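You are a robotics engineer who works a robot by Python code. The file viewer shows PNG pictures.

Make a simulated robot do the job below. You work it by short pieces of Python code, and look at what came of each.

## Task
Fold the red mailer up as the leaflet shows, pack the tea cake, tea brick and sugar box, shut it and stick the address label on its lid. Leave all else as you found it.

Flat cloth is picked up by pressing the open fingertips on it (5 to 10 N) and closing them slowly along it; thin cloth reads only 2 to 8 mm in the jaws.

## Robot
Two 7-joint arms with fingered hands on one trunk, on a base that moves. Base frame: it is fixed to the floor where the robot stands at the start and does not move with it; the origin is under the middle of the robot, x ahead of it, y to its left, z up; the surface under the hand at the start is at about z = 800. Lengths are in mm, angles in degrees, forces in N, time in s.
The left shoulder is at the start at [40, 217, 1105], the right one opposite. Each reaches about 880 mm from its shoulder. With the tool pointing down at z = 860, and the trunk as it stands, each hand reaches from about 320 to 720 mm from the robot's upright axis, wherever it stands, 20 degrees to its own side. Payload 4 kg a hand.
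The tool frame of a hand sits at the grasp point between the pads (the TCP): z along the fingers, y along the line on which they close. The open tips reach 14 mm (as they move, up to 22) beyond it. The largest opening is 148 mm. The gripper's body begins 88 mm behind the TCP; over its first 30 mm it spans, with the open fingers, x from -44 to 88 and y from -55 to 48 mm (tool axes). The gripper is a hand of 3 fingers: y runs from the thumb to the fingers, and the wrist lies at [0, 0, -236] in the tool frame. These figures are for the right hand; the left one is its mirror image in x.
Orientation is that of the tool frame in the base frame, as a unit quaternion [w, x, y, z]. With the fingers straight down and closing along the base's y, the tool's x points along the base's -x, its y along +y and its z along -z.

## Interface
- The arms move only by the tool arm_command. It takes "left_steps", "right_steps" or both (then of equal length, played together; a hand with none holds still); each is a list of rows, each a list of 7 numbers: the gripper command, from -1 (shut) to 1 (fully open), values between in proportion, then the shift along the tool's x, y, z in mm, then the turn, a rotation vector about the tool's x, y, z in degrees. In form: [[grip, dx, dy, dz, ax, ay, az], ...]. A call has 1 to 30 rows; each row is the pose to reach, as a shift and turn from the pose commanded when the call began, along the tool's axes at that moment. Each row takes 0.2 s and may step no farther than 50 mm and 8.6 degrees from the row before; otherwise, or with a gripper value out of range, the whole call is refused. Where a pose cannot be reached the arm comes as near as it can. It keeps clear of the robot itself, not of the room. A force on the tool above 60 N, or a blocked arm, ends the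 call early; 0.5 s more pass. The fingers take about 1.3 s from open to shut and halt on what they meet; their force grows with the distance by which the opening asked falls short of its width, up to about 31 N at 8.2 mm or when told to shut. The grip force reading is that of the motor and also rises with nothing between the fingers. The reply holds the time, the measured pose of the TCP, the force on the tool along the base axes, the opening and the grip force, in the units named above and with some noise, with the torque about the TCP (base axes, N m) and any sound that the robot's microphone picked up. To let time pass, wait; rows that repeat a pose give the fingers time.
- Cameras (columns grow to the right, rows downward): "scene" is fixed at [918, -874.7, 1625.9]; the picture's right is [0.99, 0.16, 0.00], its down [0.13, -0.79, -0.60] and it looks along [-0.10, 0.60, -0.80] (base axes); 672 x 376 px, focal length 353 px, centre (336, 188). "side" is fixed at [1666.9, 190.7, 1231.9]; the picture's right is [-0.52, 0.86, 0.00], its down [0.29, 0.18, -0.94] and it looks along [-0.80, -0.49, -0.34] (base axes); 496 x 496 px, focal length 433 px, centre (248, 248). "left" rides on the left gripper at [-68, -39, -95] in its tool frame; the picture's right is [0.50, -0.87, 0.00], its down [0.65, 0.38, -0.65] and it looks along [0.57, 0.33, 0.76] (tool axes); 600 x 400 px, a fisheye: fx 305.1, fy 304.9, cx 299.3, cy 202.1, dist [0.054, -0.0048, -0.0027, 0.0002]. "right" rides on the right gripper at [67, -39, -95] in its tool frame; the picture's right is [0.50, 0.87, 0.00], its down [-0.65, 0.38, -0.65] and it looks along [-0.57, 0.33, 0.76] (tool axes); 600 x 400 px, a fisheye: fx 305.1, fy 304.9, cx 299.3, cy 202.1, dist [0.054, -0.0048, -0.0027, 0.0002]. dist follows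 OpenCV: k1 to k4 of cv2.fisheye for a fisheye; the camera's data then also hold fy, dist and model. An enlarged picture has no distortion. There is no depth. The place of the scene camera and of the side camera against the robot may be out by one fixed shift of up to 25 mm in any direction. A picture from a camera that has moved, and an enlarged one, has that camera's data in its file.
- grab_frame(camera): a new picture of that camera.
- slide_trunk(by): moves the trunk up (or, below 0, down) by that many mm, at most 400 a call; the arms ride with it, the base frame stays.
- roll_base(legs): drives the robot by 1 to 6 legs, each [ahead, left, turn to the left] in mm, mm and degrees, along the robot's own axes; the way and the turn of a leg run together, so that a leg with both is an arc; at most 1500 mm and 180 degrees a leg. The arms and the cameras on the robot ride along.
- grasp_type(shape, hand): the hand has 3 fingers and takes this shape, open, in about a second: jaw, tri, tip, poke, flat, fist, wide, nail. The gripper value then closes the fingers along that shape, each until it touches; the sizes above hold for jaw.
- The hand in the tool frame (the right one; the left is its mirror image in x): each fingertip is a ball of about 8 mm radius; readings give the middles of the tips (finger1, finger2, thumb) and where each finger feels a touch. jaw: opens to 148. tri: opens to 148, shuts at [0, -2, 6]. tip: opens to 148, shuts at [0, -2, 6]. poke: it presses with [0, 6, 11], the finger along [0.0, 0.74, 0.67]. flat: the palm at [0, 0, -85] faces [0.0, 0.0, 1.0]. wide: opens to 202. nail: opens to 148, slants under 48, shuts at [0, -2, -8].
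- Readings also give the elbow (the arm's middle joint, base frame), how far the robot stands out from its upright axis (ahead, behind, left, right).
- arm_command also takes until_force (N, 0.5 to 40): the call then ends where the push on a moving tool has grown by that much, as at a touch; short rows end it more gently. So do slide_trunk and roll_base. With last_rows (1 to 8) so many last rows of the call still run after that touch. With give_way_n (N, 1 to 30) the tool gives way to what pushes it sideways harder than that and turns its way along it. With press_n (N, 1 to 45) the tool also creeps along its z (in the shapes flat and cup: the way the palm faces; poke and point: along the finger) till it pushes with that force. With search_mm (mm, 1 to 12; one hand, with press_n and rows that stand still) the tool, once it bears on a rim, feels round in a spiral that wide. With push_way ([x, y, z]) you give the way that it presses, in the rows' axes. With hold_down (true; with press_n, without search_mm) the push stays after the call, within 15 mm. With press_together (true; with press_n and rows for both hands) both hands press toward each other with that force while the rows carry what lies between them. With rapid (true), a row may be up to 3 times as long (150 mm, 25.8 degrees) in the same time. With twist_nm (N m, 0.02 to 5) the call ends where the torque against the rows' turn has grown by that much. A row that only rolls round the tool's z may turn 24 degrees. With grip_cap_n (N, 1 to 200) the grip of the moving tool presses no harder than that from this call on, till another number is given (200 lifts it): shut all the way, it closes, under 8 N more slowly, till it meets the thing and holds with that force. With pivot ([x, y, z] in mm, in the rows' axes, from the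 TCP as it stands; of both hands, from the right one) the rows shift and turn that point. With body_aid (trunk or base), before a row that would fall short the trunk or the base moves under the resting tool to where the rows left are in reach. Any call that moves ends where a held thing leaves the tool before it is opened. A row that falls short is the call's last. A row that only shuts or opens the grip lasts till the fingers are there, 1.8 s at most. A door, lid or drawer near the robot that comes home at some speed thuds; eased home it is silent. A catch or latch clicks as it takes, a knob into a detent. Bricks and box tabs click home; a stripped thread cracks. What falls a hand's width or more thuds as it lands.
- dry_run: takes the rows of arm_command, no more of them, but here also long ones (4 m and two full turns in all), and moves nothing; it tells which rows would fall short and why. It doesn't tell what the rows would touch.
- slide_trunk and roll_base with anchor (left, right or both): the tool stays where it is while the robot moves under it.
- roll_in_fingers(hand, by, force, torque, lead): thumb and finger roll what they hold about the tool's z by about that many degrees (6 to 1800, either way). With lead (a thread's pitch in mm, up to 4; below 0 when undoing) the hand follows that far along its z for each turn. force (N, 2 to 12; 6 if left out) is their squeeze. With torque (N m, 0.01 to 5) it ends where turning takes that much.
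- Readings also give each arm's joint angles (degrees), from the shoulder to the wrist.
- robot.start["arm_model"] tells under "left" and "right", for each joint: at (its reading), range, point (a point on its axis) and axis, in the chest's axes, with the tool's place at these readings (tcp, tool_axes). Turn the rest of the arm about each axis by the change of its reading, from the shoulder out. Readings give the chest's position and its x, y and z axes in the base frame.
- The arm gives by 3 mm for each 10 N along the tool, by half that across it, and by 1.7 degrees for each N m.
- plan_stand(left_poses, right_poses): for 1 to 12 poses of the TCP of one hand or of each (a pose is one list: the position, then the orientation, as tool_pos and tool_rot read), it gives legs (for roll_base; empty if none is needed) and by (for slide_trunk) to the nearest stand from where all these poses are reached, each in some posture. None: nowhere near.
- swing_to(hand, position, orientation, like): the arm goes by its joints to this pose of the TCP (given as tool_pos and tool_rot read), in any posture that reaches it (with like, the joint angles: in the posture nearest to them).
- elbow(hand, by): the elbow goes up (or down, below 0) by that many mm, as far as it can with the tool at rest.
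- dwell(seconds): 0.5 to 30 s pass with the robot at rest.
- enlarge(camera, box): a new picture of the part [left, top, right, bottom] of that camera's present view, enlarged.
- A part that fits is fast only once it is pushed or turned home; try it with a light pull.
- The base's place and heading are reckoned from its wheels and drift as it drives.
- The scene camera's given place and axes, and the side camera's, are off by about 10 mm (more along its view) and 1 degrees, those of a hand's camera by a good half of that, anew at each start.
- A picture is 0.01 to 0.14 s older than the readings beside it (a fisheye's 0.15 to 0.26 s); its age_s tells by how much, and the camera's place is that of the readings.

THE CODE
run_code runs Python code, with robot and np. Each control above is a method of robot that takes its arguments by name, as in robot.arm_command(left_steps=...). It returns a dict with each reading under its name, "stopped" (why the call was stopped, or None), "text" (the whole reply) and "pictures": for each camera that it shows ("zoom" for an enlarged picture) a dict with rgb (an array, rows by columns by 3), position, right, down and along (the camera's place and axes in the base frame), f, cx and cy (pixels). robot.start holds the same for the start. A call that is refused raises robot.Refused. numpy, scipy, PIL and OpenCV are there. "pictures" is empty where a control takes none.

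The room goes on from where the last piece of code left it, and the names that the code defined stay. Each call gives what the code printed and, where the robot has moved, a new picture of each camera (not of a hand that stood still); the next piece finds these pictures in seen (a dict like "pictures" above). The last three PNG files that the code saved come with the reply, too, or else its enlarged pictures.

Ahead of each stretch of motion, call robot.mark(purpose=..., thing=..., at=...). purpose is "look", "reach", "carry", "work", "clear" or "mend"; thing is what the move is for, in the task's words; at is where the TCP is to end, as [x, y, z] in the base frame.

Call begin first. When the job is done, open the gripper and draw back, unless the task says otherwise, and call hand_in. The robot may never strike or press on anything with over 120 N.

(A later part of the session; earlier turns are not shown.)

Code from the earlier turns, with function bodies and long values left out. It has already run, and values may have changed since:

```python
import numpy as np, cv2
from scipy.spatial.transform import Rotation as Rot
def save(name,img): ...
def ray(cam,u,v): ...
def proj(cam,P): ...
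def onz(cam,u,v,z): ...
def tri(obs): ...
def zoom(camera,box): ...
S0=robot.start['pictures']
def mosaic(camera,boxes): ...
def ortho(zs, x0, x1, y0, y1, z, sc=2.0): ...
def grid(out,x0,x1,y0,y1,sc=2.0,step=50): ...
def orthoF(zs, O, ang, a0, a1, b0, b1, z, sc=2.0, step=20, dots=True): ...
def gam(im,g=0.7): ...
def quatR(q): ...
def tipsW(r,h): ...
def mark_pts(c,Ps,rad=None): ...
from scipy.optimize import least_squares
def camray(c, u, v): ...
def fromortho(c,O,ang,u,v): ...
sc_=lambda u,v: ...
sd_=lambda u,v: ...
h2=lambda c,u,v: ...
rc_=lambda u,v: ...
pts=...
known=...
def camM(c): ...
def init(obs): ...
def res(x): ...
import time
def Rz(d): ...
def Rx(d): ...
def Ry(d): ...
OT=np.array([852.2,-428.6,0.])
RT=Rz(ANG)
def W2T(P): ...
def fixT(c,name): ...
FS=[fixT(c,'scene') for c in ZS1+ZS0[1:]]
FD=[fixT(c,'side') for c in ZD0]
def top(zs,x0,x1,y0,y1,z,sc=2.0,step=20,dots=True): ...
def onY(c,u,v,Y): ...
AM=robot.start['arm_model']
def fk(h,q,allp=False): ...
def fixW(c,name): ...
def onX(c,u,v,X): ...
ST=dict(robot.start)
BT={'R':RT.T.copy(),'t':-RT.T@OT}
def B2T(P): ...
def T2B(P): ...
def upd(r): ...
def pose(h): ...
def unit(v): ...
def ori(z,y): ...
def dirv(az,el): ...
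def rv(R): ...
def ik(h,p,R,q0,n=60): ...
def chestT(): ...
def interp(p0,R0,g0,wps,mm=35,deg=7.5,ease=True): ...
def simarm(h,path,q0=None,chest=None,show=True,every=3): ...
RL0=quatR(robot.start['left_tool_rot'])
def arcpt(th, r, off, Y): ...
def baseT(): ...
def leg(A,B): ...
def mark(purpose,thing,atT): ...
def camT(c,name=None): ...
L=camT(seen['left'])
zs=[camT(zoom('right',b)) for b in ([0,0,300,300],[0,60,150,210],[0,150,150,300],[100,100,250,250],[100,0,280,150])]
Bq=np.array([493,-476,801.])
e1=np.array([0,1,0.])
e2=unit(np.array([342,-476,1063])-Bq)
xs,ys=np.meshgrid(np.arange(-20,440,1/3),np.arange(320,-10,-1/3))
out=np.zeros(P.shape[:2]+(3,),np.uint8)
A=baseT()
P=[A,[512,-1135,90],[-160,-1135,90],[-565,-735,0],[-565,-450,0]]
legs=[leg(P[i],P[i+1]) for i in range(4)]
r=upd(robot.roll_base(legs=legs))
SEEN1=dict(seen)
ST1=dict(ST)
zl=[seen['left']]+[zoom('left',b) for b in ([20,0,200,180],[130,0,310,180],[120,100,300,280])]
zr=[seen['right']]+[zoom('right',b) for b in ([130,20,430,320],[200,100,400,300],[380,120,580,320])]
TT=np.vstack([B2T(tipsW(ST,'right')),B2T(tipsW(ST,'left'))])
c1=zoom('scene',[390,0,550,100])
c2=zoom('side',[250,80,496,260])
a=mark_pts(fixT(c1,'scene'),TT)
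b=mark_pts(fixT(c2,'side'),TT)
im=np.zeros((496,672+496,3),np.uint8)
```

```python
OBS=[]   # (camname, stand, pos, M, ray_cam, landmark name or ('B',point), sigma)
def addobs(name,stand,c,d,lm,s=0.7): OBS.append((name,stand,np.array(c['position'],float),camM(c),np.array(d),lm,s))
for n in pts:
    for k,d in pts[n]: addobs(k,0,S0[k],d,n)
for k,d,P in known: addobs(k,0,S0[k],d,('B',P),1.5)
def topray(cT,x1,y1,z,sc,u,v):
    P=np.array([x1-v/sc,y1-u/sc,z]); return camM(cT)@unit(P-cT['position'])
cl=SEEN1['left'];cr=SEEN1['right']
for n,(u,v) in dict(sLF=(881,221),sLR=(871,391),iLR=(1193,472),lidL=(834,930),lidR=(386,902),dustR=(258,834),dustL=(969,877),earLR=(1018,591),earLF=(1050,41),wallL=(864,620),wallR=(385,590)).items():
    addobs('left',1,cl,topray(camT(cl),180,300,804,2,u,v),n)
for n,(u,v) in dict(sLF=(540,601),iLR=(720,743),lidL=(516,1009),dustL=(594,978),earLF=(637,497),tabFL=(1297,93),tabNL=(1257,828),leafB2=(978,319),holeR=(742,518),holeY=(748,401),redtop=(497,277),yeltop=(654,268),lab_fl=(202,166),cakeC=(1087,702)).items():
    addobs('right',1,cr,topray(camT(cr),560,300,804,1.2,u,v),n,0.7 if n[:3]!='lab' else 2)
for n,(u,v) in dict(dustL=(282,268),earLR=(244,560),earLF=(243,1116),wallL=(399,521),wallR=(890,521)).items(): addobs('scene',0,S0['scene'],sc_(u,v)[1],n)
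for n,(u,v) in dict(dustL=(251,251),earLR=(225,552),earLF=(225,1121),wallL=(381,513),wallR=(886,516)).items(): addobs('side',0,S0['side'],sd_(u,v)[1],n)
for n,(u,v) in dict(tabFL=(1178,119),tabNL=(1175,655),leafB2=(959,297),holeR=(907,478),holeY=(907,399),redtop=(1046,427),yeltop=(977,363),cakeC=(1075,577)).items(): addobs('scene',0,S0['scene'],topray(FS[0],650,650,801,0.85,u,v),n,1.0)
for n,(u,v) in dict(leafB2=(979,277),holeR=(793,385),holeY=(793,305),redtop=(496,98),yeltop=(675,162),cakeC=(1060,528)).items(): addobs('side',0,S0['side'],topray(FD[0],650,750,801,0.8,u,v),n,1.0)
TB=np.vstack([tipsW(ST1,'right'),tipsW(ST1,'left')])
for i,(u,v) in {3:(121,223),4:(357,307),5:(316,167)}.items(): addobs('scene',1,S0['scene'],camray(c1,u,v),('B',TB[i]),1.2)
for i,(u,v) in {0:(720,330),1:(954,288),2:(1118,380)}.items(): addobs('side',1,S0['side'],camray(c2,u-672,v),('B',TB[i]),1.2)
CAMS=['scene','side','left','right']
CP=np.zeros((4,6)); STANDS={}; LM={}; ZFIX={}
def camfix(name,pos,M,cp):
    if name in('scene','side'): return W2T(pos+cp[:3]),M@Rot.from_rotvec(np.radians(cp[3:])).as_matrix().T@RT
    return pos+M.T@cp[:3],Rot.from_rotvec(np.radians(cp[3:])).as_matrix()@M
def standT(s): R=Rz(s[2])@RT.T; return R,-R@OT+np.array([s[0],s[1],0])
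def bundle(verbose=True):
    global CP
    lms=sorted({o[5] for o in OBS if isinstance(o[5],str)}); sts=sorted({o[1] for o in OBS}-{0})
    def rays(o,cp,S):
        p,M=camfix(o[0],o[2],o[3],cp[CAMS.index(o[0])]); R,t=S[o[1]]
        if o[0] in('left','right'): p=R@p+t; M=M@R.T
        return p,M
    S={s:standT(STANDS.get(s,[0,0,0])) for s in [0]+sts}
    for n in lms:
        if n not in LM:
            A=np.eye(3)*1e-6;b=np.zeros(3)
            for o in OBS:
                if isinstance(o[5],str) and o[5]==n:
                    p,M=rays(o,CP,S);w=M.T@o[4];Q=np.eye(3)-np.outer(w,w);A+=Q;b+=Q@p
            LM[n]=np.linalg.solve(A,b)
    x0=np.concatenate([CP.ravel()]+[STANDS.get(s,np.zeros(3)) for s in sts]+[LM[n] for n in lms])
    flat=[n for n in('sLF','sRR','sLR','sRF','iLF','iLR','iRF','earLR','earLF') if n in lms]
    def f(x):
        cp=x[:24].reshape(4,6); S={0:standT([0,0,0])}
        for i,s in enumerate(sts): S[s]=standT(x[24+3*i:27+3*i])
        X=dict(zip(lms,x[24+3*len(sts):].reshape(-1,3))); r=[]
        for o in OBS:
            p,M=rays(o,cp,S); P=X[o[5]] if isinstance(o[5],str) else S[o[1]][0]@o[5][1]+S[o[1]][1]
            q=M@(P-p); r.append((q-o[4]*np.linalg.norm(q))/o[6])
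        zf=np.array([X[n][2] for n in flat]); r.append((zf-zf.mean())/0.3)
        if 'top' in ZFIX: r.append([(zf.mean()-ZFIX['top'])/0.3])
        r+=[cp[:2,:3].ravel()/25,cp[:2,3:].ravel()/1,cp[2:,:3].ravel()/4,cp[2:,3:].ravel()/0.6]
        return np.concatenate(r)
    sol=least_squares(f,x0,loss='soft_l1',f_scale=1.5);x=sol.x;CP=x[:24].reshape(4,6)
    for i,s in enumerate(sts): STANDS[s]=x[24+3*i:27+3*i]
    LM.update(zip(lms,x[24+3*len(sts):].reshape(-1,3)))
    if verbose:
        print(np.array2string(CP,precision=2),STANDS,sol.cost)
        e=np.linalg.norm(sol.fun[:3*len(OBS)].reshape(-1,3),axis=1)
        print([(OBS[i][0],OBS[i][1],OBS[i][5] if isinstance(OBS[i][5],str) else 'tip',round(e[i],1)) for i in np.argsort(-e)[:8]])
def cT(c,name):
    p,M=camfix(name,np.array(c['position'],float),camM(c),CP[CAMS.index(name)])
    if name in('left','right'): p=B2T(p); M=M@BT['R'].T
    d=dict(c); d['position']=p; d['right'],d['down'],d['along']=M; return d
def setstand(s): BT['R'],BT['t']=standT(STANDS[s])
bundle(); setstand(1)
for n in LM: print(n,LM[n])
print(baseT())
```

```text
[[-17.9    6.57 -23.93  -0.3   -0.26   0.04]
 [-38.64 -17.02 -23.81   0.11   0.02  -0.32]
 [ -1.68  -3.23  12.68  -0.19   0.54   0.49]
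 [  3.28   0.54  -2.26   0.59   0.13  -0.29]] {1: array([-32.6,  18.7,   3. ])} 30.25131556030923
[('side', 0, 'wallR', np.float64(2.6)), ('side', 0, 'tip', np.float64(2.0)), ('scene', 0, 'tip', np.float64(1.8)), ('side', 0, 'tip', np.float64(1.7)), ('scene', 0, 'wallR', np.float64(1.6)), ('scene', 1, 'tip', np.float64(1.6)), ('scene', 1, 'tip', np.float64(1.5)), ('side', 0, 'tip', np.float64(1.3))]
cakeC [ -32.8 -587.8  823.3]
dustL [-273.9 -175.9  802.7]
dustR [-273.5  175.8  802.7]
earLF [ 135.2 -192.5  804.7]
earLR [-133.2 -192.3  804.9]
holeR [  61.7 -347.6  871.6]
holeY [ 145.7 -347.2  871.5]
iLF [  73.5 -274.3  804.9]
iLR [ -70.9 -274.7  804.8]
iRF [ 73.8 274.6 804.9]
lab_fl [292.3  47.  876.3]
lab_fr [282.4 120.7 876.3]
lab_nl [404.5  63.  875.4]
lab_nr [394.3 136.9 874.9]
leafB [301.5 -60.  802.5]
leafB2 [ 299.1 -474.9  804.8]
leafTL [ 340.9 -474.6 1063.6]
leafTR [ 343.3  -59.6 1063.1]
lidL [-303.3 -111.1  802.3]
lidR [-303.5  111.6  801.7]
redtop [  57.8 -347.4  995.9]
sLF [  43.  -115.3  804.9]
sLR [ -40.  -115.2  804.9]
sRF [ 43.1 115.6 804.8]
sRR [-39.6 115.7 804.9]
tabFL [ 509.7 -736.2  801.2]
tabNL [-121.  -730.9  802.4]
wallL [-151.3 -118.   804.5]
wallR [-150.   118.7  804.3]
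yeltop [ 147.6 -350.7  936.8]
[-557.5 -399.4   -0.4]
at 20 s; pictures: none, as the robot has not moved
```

```python
bp=baseT()
def ring(hx,hy,z,rc=50):
    o=[]
    for sx,sy,a0 in((1,1,0),(-1,1,90),(-1,-1,180),(1,-1,270)):
        for a in np.radians(np.linspace(a0,a0+90,8)): o.append([sx*(hx-rc)+rc*np.cos(a),sy*(hy-rc)+rc*np.sin(a),z])
    return np.array(o)@Rz(bp[2]).T+[bp[0],bp[1],0]
ims=[]
for nm,c in(('scene',zoom('scene',[430,80,672,376])),('left',zoom('left',[300,60,600,400])),('side',zoom('side',[0,150,250,450]))):
    c=cT(c,nm);im=gam(c['rgb']).copy()
    for h,col in((140,(255,255,0)),(170,(255,0,0))):
        Pq=ring(h,h,803); ok=(Pq-c['position'])@c['along']>50
        cv2.polylines(im,[proj(c,Pq[ok]).astype(np.int32)],True,col,1)
    save('o_%s.png'%nm,im)
```

```text
at 20 s; pictures: o_scene.png, o_left.png, o_side.png
```

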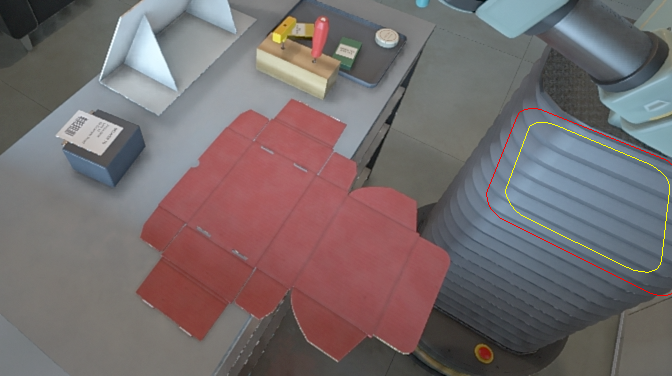

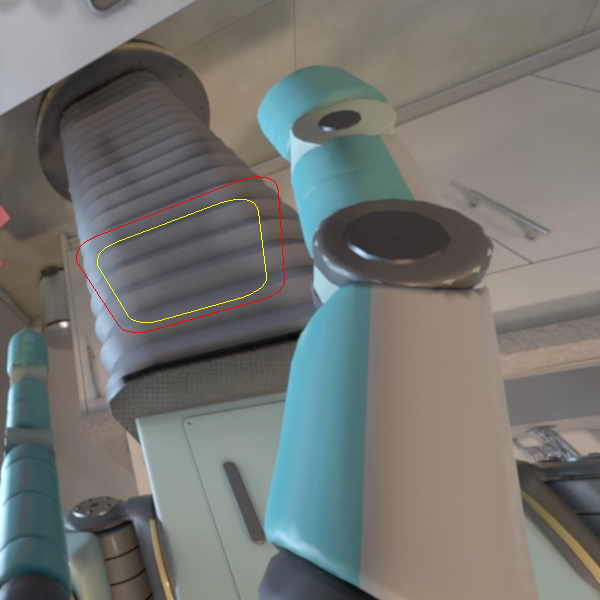

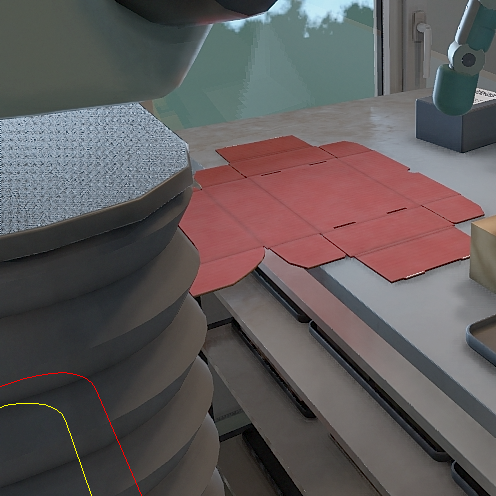

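```python
c=cT(zoom('side',[0,150,250,450]),'side')
for u,v in((219,440),(214,375),(208,320),(192,190)): print([ (onY(c,u,v,Y)-[bp[0],0,0]).round() for Y in(-520,-400)])
def margin(h,q): rg=np.array(AM[h]['range']); return np.minimum(q-rg[:,0],rg[:,1]-q).min()
ch=(np.array([-571,10,1204.]),np.eye(3))
rng=np.random.default_rng(0)
def search(h,mk,rolls,chest,n=12,qref=None):
    out=[];rg=np.array(AM[h]['range']);qref=np.array(ST[h+'_joint angles'] if qref is None else qref)
    for ro in rolls:
        path=mk(ro)
        for k in range(n):
            q0=qref if k==0 else rng.uniform(rg[:,0]*0.8,rg[:,1]*0.8)
            q,e=ik(h,chest[1].T@(path[0][0]-chest[0]),chest[1].T@path[0][1],q0,40)
            if e>1: continue
            o=simarm(h,path,q,chest,show=False); Q=np.array([a[0] for a in o])
            if max(a[1] for a in o)>2: continue
            out.append((np.abs(Q[0]-qref).max(),np.abs(np.diff(Q,axis=0)).sum(0).max(),min(margin(h,a) for a in Q),ro,Q[0].round(),Q[-1].round(),o[0][2][3].round(),o[-1][2][3].round()))
    return out
def mkA(ro):
    f=lambda az,el:ori(dirv(az,el),[0,0,1])@Rz(ro)
    return [(np.array([-215,-230,745.]),f(65,10),-1),(arcpt(0,115,20,-40),f(65,20),-1),(arcpt(30,110,15,-40),f(62,12),-1),(arcpt(55,100,15,-40),f(58,2),-1),(arcpt(80,90,15,-40),f(52,-5),-1)]
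t0=time.time();res_=search('right',mkA,range(0,360,60),ch,n=10);print(time.time()-t0)
for a in sorted(res_,key=lambda a:a[0]+a[1]-a[2])[:14]: print('%.0f %.0f %.0f'%a[:3],*a[3:])
```

```text
[array([ 203., -520.,  904.]), array([ 238., -400.,  799.])]
[array([ 204., -520.,  950.]), array([ 240., -400.,  861.])]
[array([ 204., -520.,  987.]), array([ 240., -400.,  910.])]
[array([ 203., -520., 1065.]), array([ 239., -400., 1016.])]
1.7124974727630615
102 62 11 60 [  -1.   18.   17.   56. -103.  119.   82.] [  -1.  -12.   16.  113. -140.   90.  145.] [-515. -325.  859.] [-510. -136.  846.]
101 57 3 0 [   1.   12.   30.   56. -121.  130.   18.] [   2.  -20.   25.  113. -149.  103.   74.] [-503. -299.  852.] [-493.  -90.  860.]
104 82 29 0 [ -3.  25.   0.  56. -81. 107.  23.] [  -3.    7.   -3.  113. -123.   60.  105.] [-521. -363.  875.] [-523. -251.  842.]
99 99 31 0 [  3.  39. -36.  56. -42.  94.  12.] [ 20.  44. -57. 113. -26.  -5.  70.] [-497. -424.  914.] [-424. -442.  949.]
99 99 31 60 [  2.  39. -34.  56. -44.  94.  73.] [ 20.  44. -57. 113. -31.  -5. 134.] [-500. -421.  911.] [-423. -443.  950.]
107 99 31 120 [ 14.  46. -69.  56. -16.  94. 117.] [ 17.  42. -52. 113.  26.  -5. 135.] [-456. -450.  944.] [-435. -435.  938.]
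94 97 7 120 [  7.  43. -49.  56. -31.  93. 126.] [ 18.  43. -54. 113.  -3.  -4. 165.] [-483. -437.  926.] [-429. -439.  944.]
127 96 31 120 [  29.   47. -103.   56.    4.  101.  102.] [ 36.  49. -80. 113. 101.  20.  57.] [-408. -453.  967.] [-376. -460.  996.]
99 99 2 120 [  2.  39. -34.  56. -43.  94. 133.] [ 19.  44. -55. 113.  -8.  -4. 170.] [-499. -422.  912.] [-428. -440.  945.]
149 63 11 300 [  -2.   18.   17.   56. -102.  119.  -38.] [  -1.  -12.   15.  113. -139.   89.   26.] [-515. -326.  860.] [-511. -140.  846.]
150 95 31 300 [ -2.  29.  -8.  56. -70. 102. -39.] [  -1.   20.  -17.  113. -115.   41.   57.] [-519. -380.  884.] [-509. -325.  860.]
159 99 31 300 [  3.  39. -36.  56. -42.  94. -48.] [ 20.  44. -56. 113. -26.  -5.   9.] [-497. -424.  914.] [-424. -442.  949.]
165 97 31 300 [  7.  43. -50.  57. -29.  93. -54.] [ 18.  43. -54. 113.  -2.  -4. -16.] [-480. -439.  928.] [-429. -439.  943.]
171 98 31 300 [ 12.  45. -63.  56. -20.  93. -60.] [ 17.  43. -52. 113.  18.  -4. -36.] [-464. -447.  940.] [-433. -436.  940.]
at 20 s; pictures: 107_zoom.png
```

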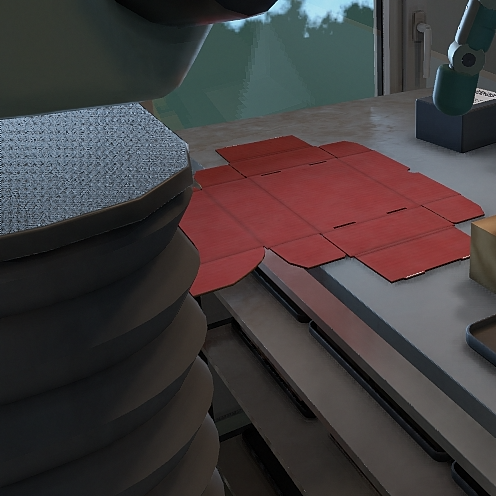

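```python
ims=[]
def toRobot(c,bp):
    d=dict(c);R=Rz(bp[2]);d['position']=R.T@(c['position']-[bp[0],bp[1],0])
    for k in('right','down','along'):d[k]=R.T@c[k]
    return d
for nm,c in(('scene',seen['scene']),('left',seen['left']),('right',seen['right'])):
    ims.append(gam(top([toRobot(cT(c,nm),bp)],-300,400,-330,330,803,0.7,50),0.55))
c=S0['scene'];d=cT(c,'scene');ims.append(gam(top([toRobot(d,[953,-37.4,-155.8])],-300,400,-330,330,803,0.7,50),0.55))
for im in ims:
    for h,col in((170,(255,0,0)),(200,(0,255,0))):
        bp0=bp;bp=np.zeros(3);Pq=ring(h,h,803,70);bp=bp0
        cv2.polylines(im,[np.stack([(330-Pq[:,1])*0.7,(400-Pq[:,0])*0.7],1).astype(np.int32)],True,col,1)
save('o1.png',np.vstack([np.hstack(ims[:2]),np.hstack(ims[2:])]))
```

```text
at 20 s; pictures: o1.png
```

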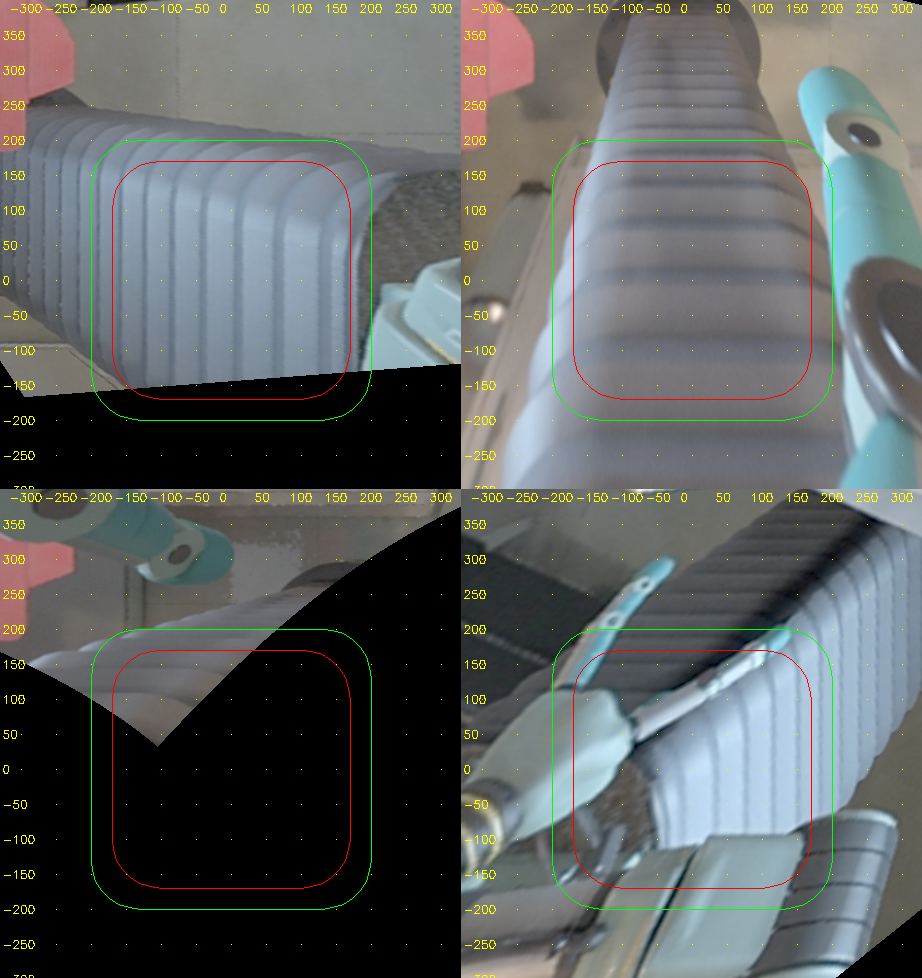

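```python
from scipy.spatial import cKDTree
from matplotlib.path import Path as MPath
```

```text
Traceback (most recent call last):
  File "code25", line 3, in <module>
    from matplotlib.path import Path as MPath
ModuleNotFoundError: No module named 'matplotlib'
at 20 s; pictures: none, as the robot has not moved
```

```python
from scipy.spatial import cKDTree
ZT=801.0  # table top
POLY={ # local coords (s = distance from own crease, w along crease)
'base':[(-78.2,-121.7),(78.2,-121.7),(78.2,121.7),(-78.2,121.7)],
'front':[(0,-119),(73.5,-119),(73.5,-11),(63,0),(73.5,11),(73.5,119),(0,119)],
'rear':[(0,-119),(75,-119),(75,119),(0,119)],
'lid':[(0,-111.3),(152,-111.3),(152,111.3),(0,111.3)],
'tuck':[(0,-106),(50,-106),(62,-100),(67,-88),(67,88),(62,100),(50,106),(0,106)],
'ear':[(0,3),(70,3),(74,7),(74,56),(50,69),(0,72)],
'dust':[(0,2),(12,5),(22,11),(36,25),(50,44),(65,68),(65,123),(0,145)],
'side':[(0,-79.5),(75,-79.5),(75,79.5),(0,79.5)],
'strip':[(0,-79),(6.7,-79),(6.7,79),(0,79)],
'inner':[(0,-75.5),(72.5,-72.5),(72.5,-55),(75.5,-54),(75.5,-29),(72.5,-28),(72.5,28),(75.5,29),(75.5,54),(72.5,55),(72.5,72.5),(0,75.5)]}
def _fill(poly,st=5):
    p=np.array(poly,np.float32);o=[]
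    for i in range(len(p)):
        a,b=p[i],p[(i+1)%len(p)];n=max(1,int(np.linalg.norm(b-a)/3));o+=list(a+(b-a)*np.arange(n)[:,None]/n)
    for x in np.arange(p[:,0].min(),p[:,0].max(),st):
        for y in np.arange(p[:,1].min(),p[:,1].max(),st):
            if cv2.pointPolygonTest(p,(float(x),float(y)),False)>0:o.append((x,y))
    return np.array(o)
FILL={k:_fill(v) for k,v in POLY.items()}
BOX=dict(x=1.5,y=0.,yaw=0.,front=0,rear=0,lid=0,tuck=0,**{k+s:0 for k in('earF','earR','dust','side','s1','s2') for s in'pm'})
def frames(B):
    """name -> (origin, s axis, w axis, inner normal); p/m = +y/-y side of the box's own frame"""
    R=Rz(B['yaw']);O=np.array([B['x'],B['y'],ZT+1.5]);ex,ey,ez=R.T;F={}
    def fold(o,s,w,n,a): t=np.radians(a);return o,s*np.cos(t)+n*np.sin(t),w,n*np.cos(t)-s*np.sin(t)
    F['base']=(O,ex,ey,ez);F['front']=fold(O+78.2*ex,ex,ey,ez,B['front']);F['rear']=fold(O-78.2*ex,-ex,ey,ez,B['rear'])
    o,s,w,n=F['rear'];F['lid']=fold(o+75*s,s,w,n,B['lid']);o,s,w,n=F['lid'];F['tuck']=fold(o+152*s,s,w,n,B['tuck'])
    for k,g in(('p',1),('m',-1)):
        for e,par in(('earF','front'),('earR','rear')): o,s,w,n=F[par];F[e+k]=fold(o+119*g*w,g*w,s,n,B[e+k])
        o,s,w,n=F['lid'];F['dust'+k]=fold(o+111.3*g*w,g*w,s,n,B['dust'+k])
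        F['side'+k]=fold(O+121.7*g*ey,g*ey,ex,ez,B['side'+k]);o,s,w,n=F['side'+k]
        F['strip'+k]=fold(o+75*s,s,w,n,B['s1'+k]);o,s,w,n=F['strip'+k];F['inner'+k]=fold(o+6.7*s,s,w,n,B['s2'+k])
    return F
def kind(n): return 'ear' if n[:3]=='ear' else n if n in POLY else n[:-1]
def onpanel(B,n,s_,w_,off=0): o,s,w,nn=frames(B)[n];return o+s*s_+w*w_+nn*off
def cardpts(B):
    return {n:o+FILL[kind(n)][:,:1]*s+FILL[kind(n)][:,1:]*w for n,(o,s,w,_) in frames(B).items()}
def drawbox(im,c,B,col=(255,255,0),k=1):
    im=np.ascontiguousarray(im)
    for n,(o,s,w,_) in frames(B).items():
        p=np.array(POLY[kind(n)],float);p=np.vstack([p[i]+(p[(i+1)%len(p)]-p[i])*np.linspace(0,1,8)[:,None] for i in range(len(p))])
        Q=o+p[:,:1]*s+p[:,1:]*w
        if ((Q-c['position'])@c['along']).min()<-30 or (c.get('model')!='fisheye' and ((Q-c['position'])@c['along']).min()<10): continue
        cv2.polylines(im,[((proj(c,Q)+.5)*k*16-8).astype(np.int32)],True,col,1,cv2.LINE_AA,4)
    return im
def knuckles(r):
    b=np.array([36.,-88]);tip=np.array([r,6.]);a3=np.radians(np.interp(r,[8,82,109],[-25,14,40]));j2=tip-21*np.array([np.sin(a3),np.cos(a3)])
    d=j2-b;L=min(np.linalg.norm(d),84.9);a=np.arccos((51**2+L*L-34**2)/(2*51*L));t=np.arctan2(d[0],d[1])+a
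    return [b,b+51*np.array([np.sin(t),np.cos(t)]),j2,tip]
FD_=[np.array([np.cos(np.radians(a)),np.sin(np.radians(a))]) for a in(30,150,-90)]
def gr(g): return 8+74*(g+1)/2
def handsph(h,g):
    o=[];K=knuckles(gr(g))
    for i,d in enumerate(FD_):
        for a,b in zip(K[:-1],K[1:]):
            for t in(0,.25,.5,.75): q=a+(b-a)*t;o.append([d[0]*q[0],d[1]*q[0],q[1],10,i])
        o.append([d[0]*K[-1][0],d[1]*K[-1][0],6,8.5,i+10])
    for a in np.radians(np.arange(0,360,30)): o+=[[34*np.cos(a),34*np.sin(a),-100,15,3],[22*np.cos(a),22*np.sin(a),-122,17,3]]
    o+=[[0,0,-150,32,4],[0,0,-175,33,4],[0,0,-200,42,5],[0,0,-232,52,5],[(1 if h=='right' else -1)*71,-42,-105,21,6],[(1 if h=='right' else -1)*48,-28,-108,10,6]]
    return np.array(o)
PN={0:'f1',1:'f2',2:'th',3:'body',4:'ring',5:'wrist',6:'cam',7:'fore',8:'elbow',9:'upper',10:'tip1',11:'tip2',12:'tipT'}
def armsph(h,p,R,g,P=None):
    S=handsph(h,g).copy();S[:,:3]=S[:,:3]@R.T+p
    if P is not None:
        ex=[list(P[5]+(P[3]-P[5])*t)+[42,7] for t in np.linspace(.15,.9,7)]+[list(P[3])+[62,8]]+[list(P[1]+(P[3]-P[1])*t)+[50,9] for t in np.linspace(0,.85,6)]
        S=np.vstack([S,ex])
    return S
def sdbox(P,lo,hi):
    q=np.maximum(np.array(lo)-P,P-np.array(hi));return np.linalg.norm(np.maximum(q,0),axis=1)+np.minimum(q.max(1),0)
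ENV={'table':([-122,-735,765],[512,430,ZT]),'shelves':([-125,-735,0],[512,430,650]),'block':([8,-385,800],[200,-312,872]),'red':([42,-363,870],[74,-331,997]),'yel':([135,-390,870],[160,-310,938]),
'disp':([255,22,800],[385,150,877]),'leaflet':([338,-476,800],[495,-58,1064]),'window':([-2000,535,0],[2000,700,2500]),'sill':([-2000,440,0],[2000,700,500]),'tray':([-75,-632,800],[245,-397,818])}
def clear(S,B=None,other=None,skip=(),thr=25):
    out=[]
    for n,(lo,hi) in ENV.items():
        d=sdbox(S[:,:3],lo,hi)-S[:,3];i=d.argmin();out.append((d[i],n,PN[int(S[i,4])]))
    if B is not None:
        for n,Q in cardpts(B).items():
            d=cKDTree(Q).query(S[:,:3])[0]-S[:,3]-1.5;i=d.argmin();out.append((d[i],n,PN[int(S[i,4])]))
    if other is not None:
        D=np.linalg.norm(S[:,None,:3]-other[None,:,:3],axis=2)-S[:,None,3]-other[None,:,3];i,j=np.unravel_index(D.argmin(),D.shape);out.append((D[i,j],'other:'+PN[int(other[j,4])],PN[int(S[i,4])]))
    return ' '.join('%s/%s:%.0f'%(n,p,d) for d,n,p in sorted(out) if d<thr and n not in skip)
for Yr,zc,cx,cy in((10,1204,0,20),(10,1150,0,20),(40,1150,0,20),(10,1150,15,10)):
    ch=(np.array([-596,Yr,zc*1.]),np.eye(3));pL0=ch[0]+[495,70,-48]
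    RH=ori([0,0,-1],[0,-1,0]) if 0 else ori([0,0,-1],[1,0,0])
    path=interp(pL0,RL0,1,[([cx,cy,880],RH,1),([cx,cy,818],RH,1)]);o=simarm('left',path,q0=robot.start['left_joint angles'],chest=ch,show=False)
    print(Yr,zc,cx,cy,o[-1][0].round(),o[-1][1].round(),o[-1][2][3].round())
    for a in(50,60,70,80): print('  ',a,clear(armsph('left',*path[-1],o[-1][2]),dict(BOX,rear=a),skip=('table','base'),thr=50))
```

```text
10 1204 0 20 [  81.   -1. -108.   46. -108.   84. -157.] 0.0 [-202.  192. 1141.]
   50 rear/tipT:-8 sidep/tip1:22 front/tip1:30 earFp/tip1:41 lid/th:43
   60 rear/tipT:-9 sidep/tip1:22 front/tip1:30 lid/th:36 earFp/tip1:41
   70 rear/th:-10 sidep/tip1:22 tuck/fore:22 lid/th:26 front/tip1:30 earFp/tip1:41
   80 tuck/fore:-17 rear/th:-10 lid/th:16 sidep/tip1:22 front/tip1:30 dustp/fore:37 earFp/tip1:41
10 1150 0 20 [  87.    1. -108.   52. -107.   89. -156.] 0.0 [-196.  206. 1124.]
   50 rear/tipT:-8 sidep/tip1:22 front/tip1:30 earFp/tip1:41 lid/th:43
   60 rear/tipT:-9 sidep/tip1:22 front/tip1:30 lid/th:36 earFp/tip1:41
   70 rear/th:-10 sidep/tip1:22 tuck/fore:24 lid/th:26 front/tip1:30 earFp/tip1:41
   80 tuck/fore:-15 rear/th:-10 lid/th:16 sidep/tip1:22 dustp/fore:29 front/tip1:30 earFp/tip1:41
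40 1150 0 20 [  86.   -4. -108.   46. -106.   90. -157.] 0.0 [-200.  204. 1120.]
   50 rear/tipT:-8 sidep/tip1:22 front/tip1:30 earFp/tip1:41 lid/th:43
   60 rear/tipT:-9 sidep/tip1:22 front/tip1:30 lid/th:36 earFp/tip1:41
   70 rear/th:-10 tuck/fore:20 sidep/tip1:22 lid/th:26 front/tip1:30 earFp/tip1:41 dustp/fore:49
   80 tuck/fore:-18 rear/th:-10 lid/th:16 sidep/tip1:22 dustp/fore:27 front/tip1:30 earFp/tip1:41
10 1150 15 10 [  86.   -3. -108.   42. -106.   90. -162.] 0.0 [-199.  178. 1118.]
   50 rear/tipT:4 front/tip2:16 sidep/tip1:32 earFp/tip1:37
   60 rear/tipT:3 front/tip2:16 sidep/tip1:32 earFp/tip1:37 tuck/elbow:40 lid/th:50
   70 rear/tipT:2 tuck/fore:12 front/tip2:16 sidep/tip1:32 earFp/tip1:37 lid/th:40 dustp/fore:47
   80 tuck/fore:-23 rear/tipT:1 front/tip2:16 lid/fore:21 dustp/fore:28 sidep/tip1:32 earFp/tip1:37
at 20 s; pictures: none, as the robot has not moved
```

```python
A=baseT(); mid=[-603,-250,0]
l1=np.array(leg(A,mid))/1.03; l2=np.array(leg(mid,[-603,10,0]))/1.03
mark('reach','red mailer',[-103,80,1156])
r=upd(robot.roll_base(legs=[l1.tolist(),l2.tolist()])); print(r['stopped'],baseT(),pose('left')[0],pose('right')[0])
def look(cams,B=None,k=1,g=0.7,name='o'):
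    """cams: list of (camera, box or None); overlays the card model"""
    out=[]
    for i,(nm,box) in enumerate(cams):
        c=zoom(nm,box) if box is not None else robot.grab_frame(camera=nm)['pictures'][nm]
        ct=cT(c,nm); im=gam(c['rgb'],g)
        if k!=1: im=cv2.resize(im,None,fx=k,fy=k,interpolation=cv2.INTER_CUBIC)
        if B is not None: im=drawbox(im,ct,B,k=k)
        save('%s%d.png'%(name,i),im); ct['raw']=c; out.append(ct)
    return out
_=look([('left',None),('right',None),('scene',[200,100,560,376])],BOX,k=2)
```

```text
None [-604.    13.4    0.2] [-104.6   86.  1155.2] [-221.1 -228.9 1124.4]
at 24 s; pictures: scene, right, left, side, o0.png, o1.png, o2.png
```

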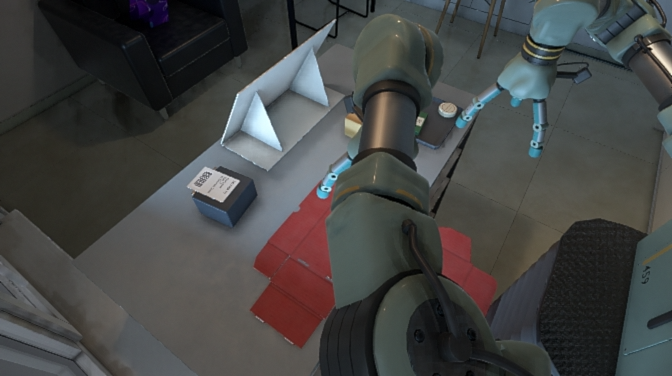

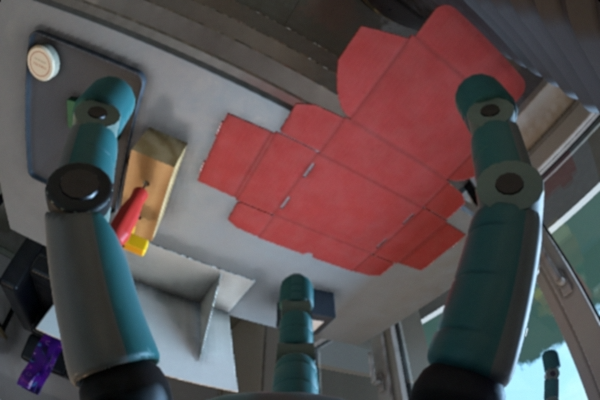

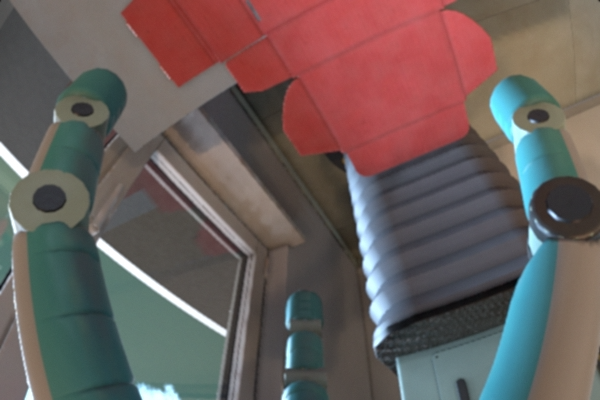

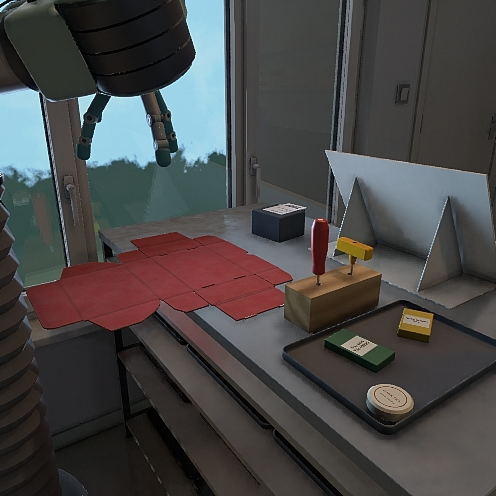

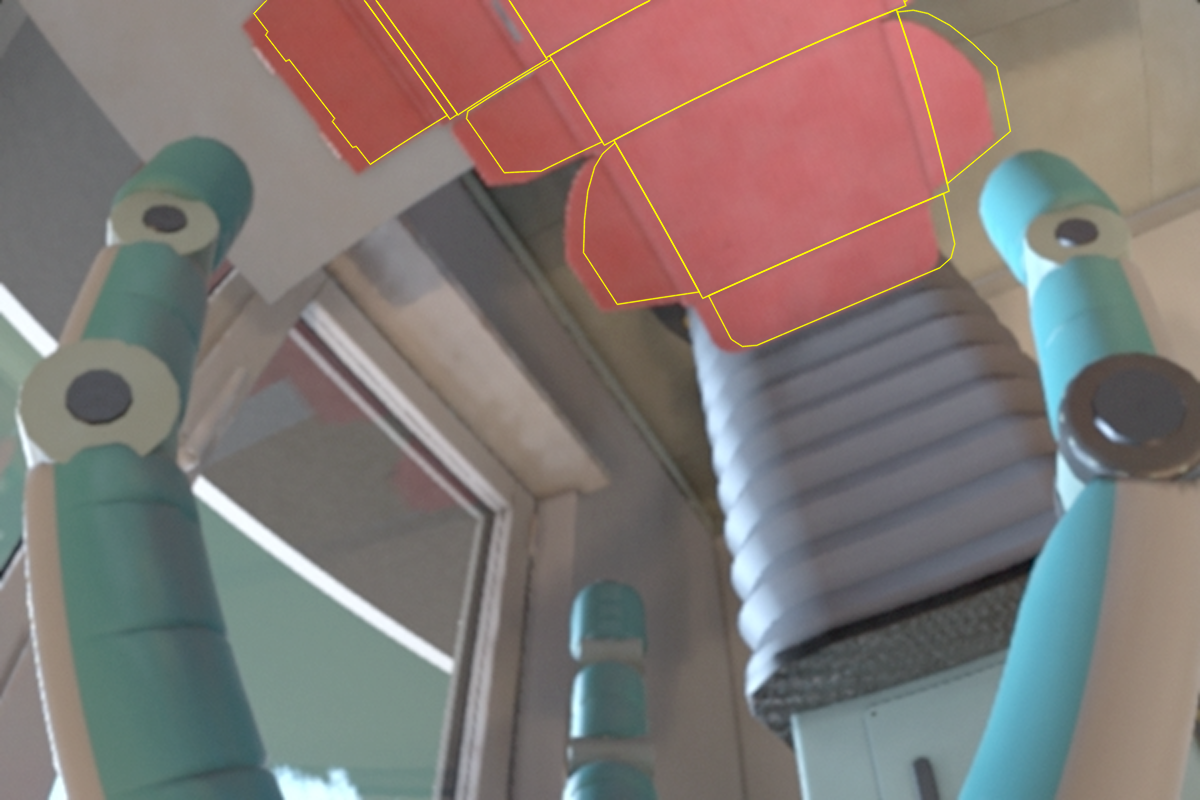

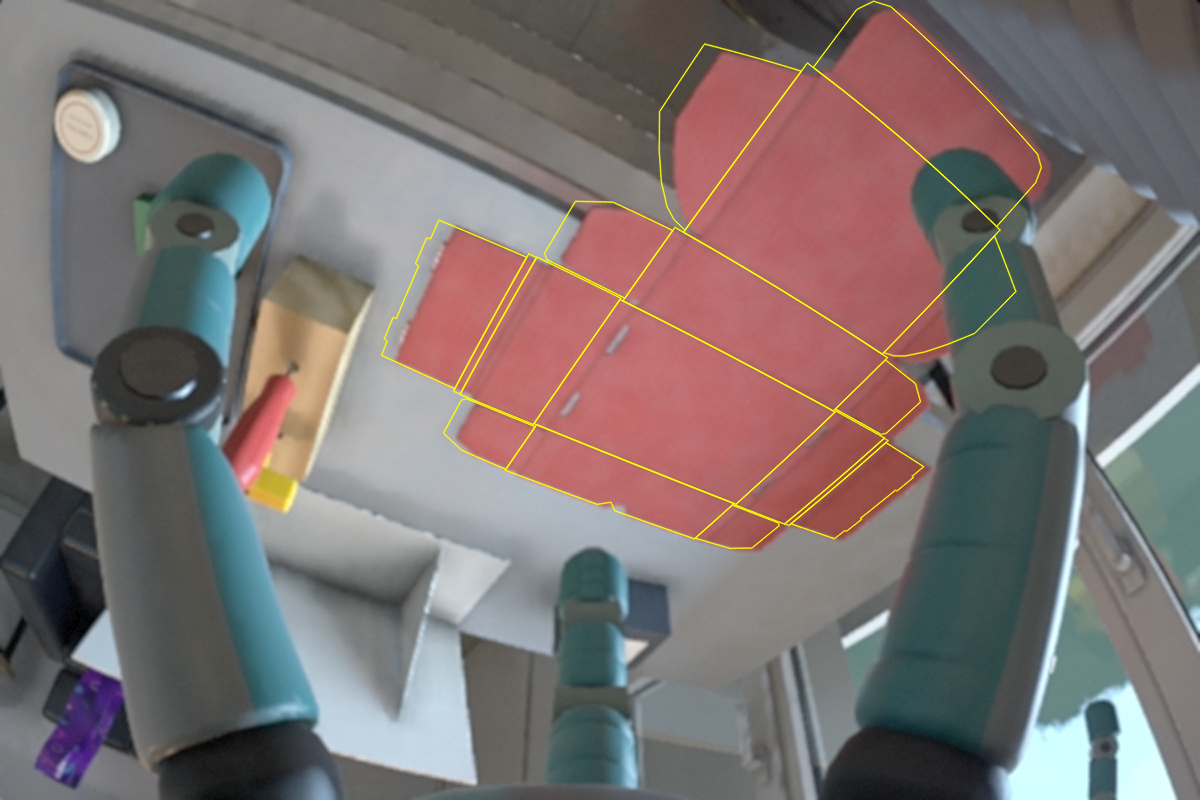

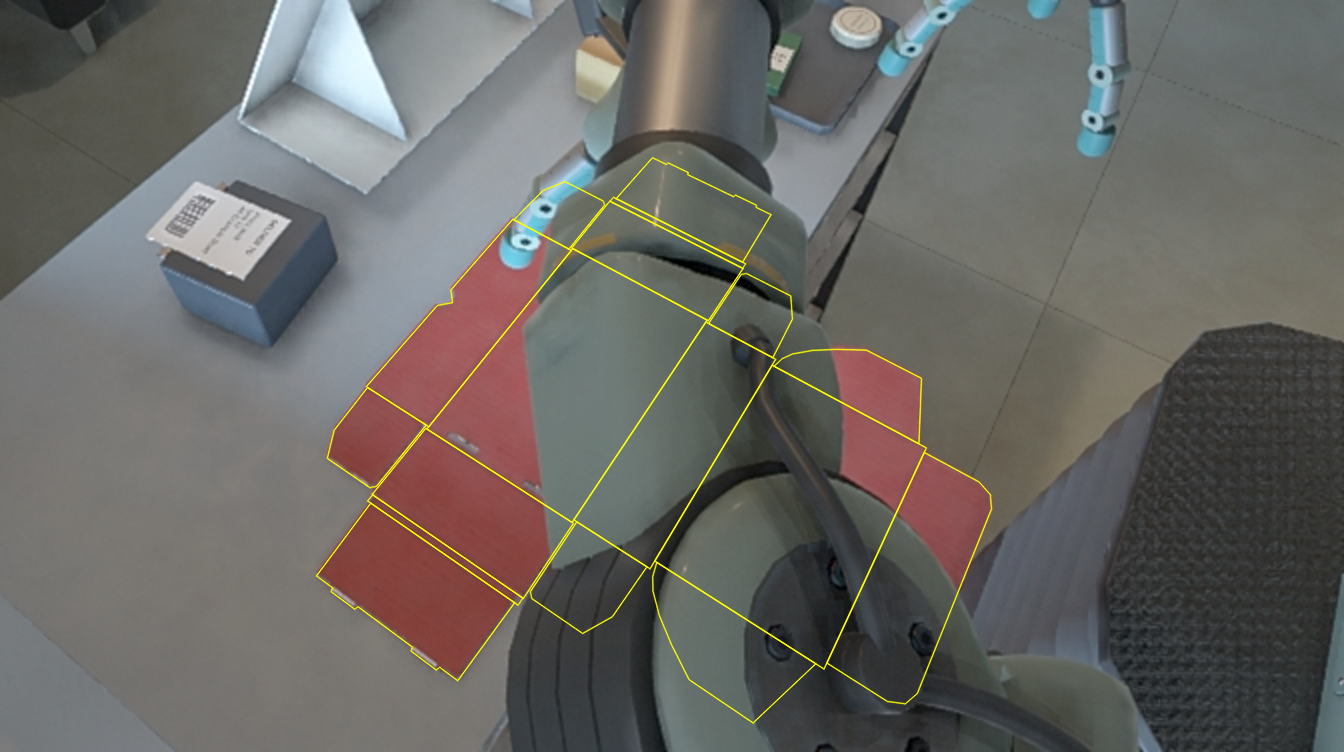

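```python
SEEN2=dict(seen); ST2=dict(ST)
zl=[seen['left']]+[zoom('left',b) for b in ([110,0,310,200],[270,0,510,200])]
zr=[seen['right']]+[zoom('right',b) for b in ([180,80,380,280],[320,0,530,200],[290,120,480,290])]
save('o1.png',gam(top([cT(c,'left') for c in zl],-400,180,-310,310,804,2,20)))
save('o2.png',gam(top([cT(c,'right') for c in zr],-400,180,-310,310,804,2,20)))
TB2=np.vstack([tipsW(ST,'right'),tipsW(ST,'left')]);TT=B2T(TB2)
c1=zoom('scene',[305,65,555,205]);c2=zoom('side',[70,70,190,190])
a=mark_pts(cT(c1,'scene'),TT);b=mark_pts(cT(c2,'side'),TT)
im=np.zeros((496,672+496,3),np.uint8);im[:376,:672]=a;im[:,672:]=b;save('o3.png',gam(im))
```

```text
at 24 s; pictures: o1.png, o2.png, o3.png
```

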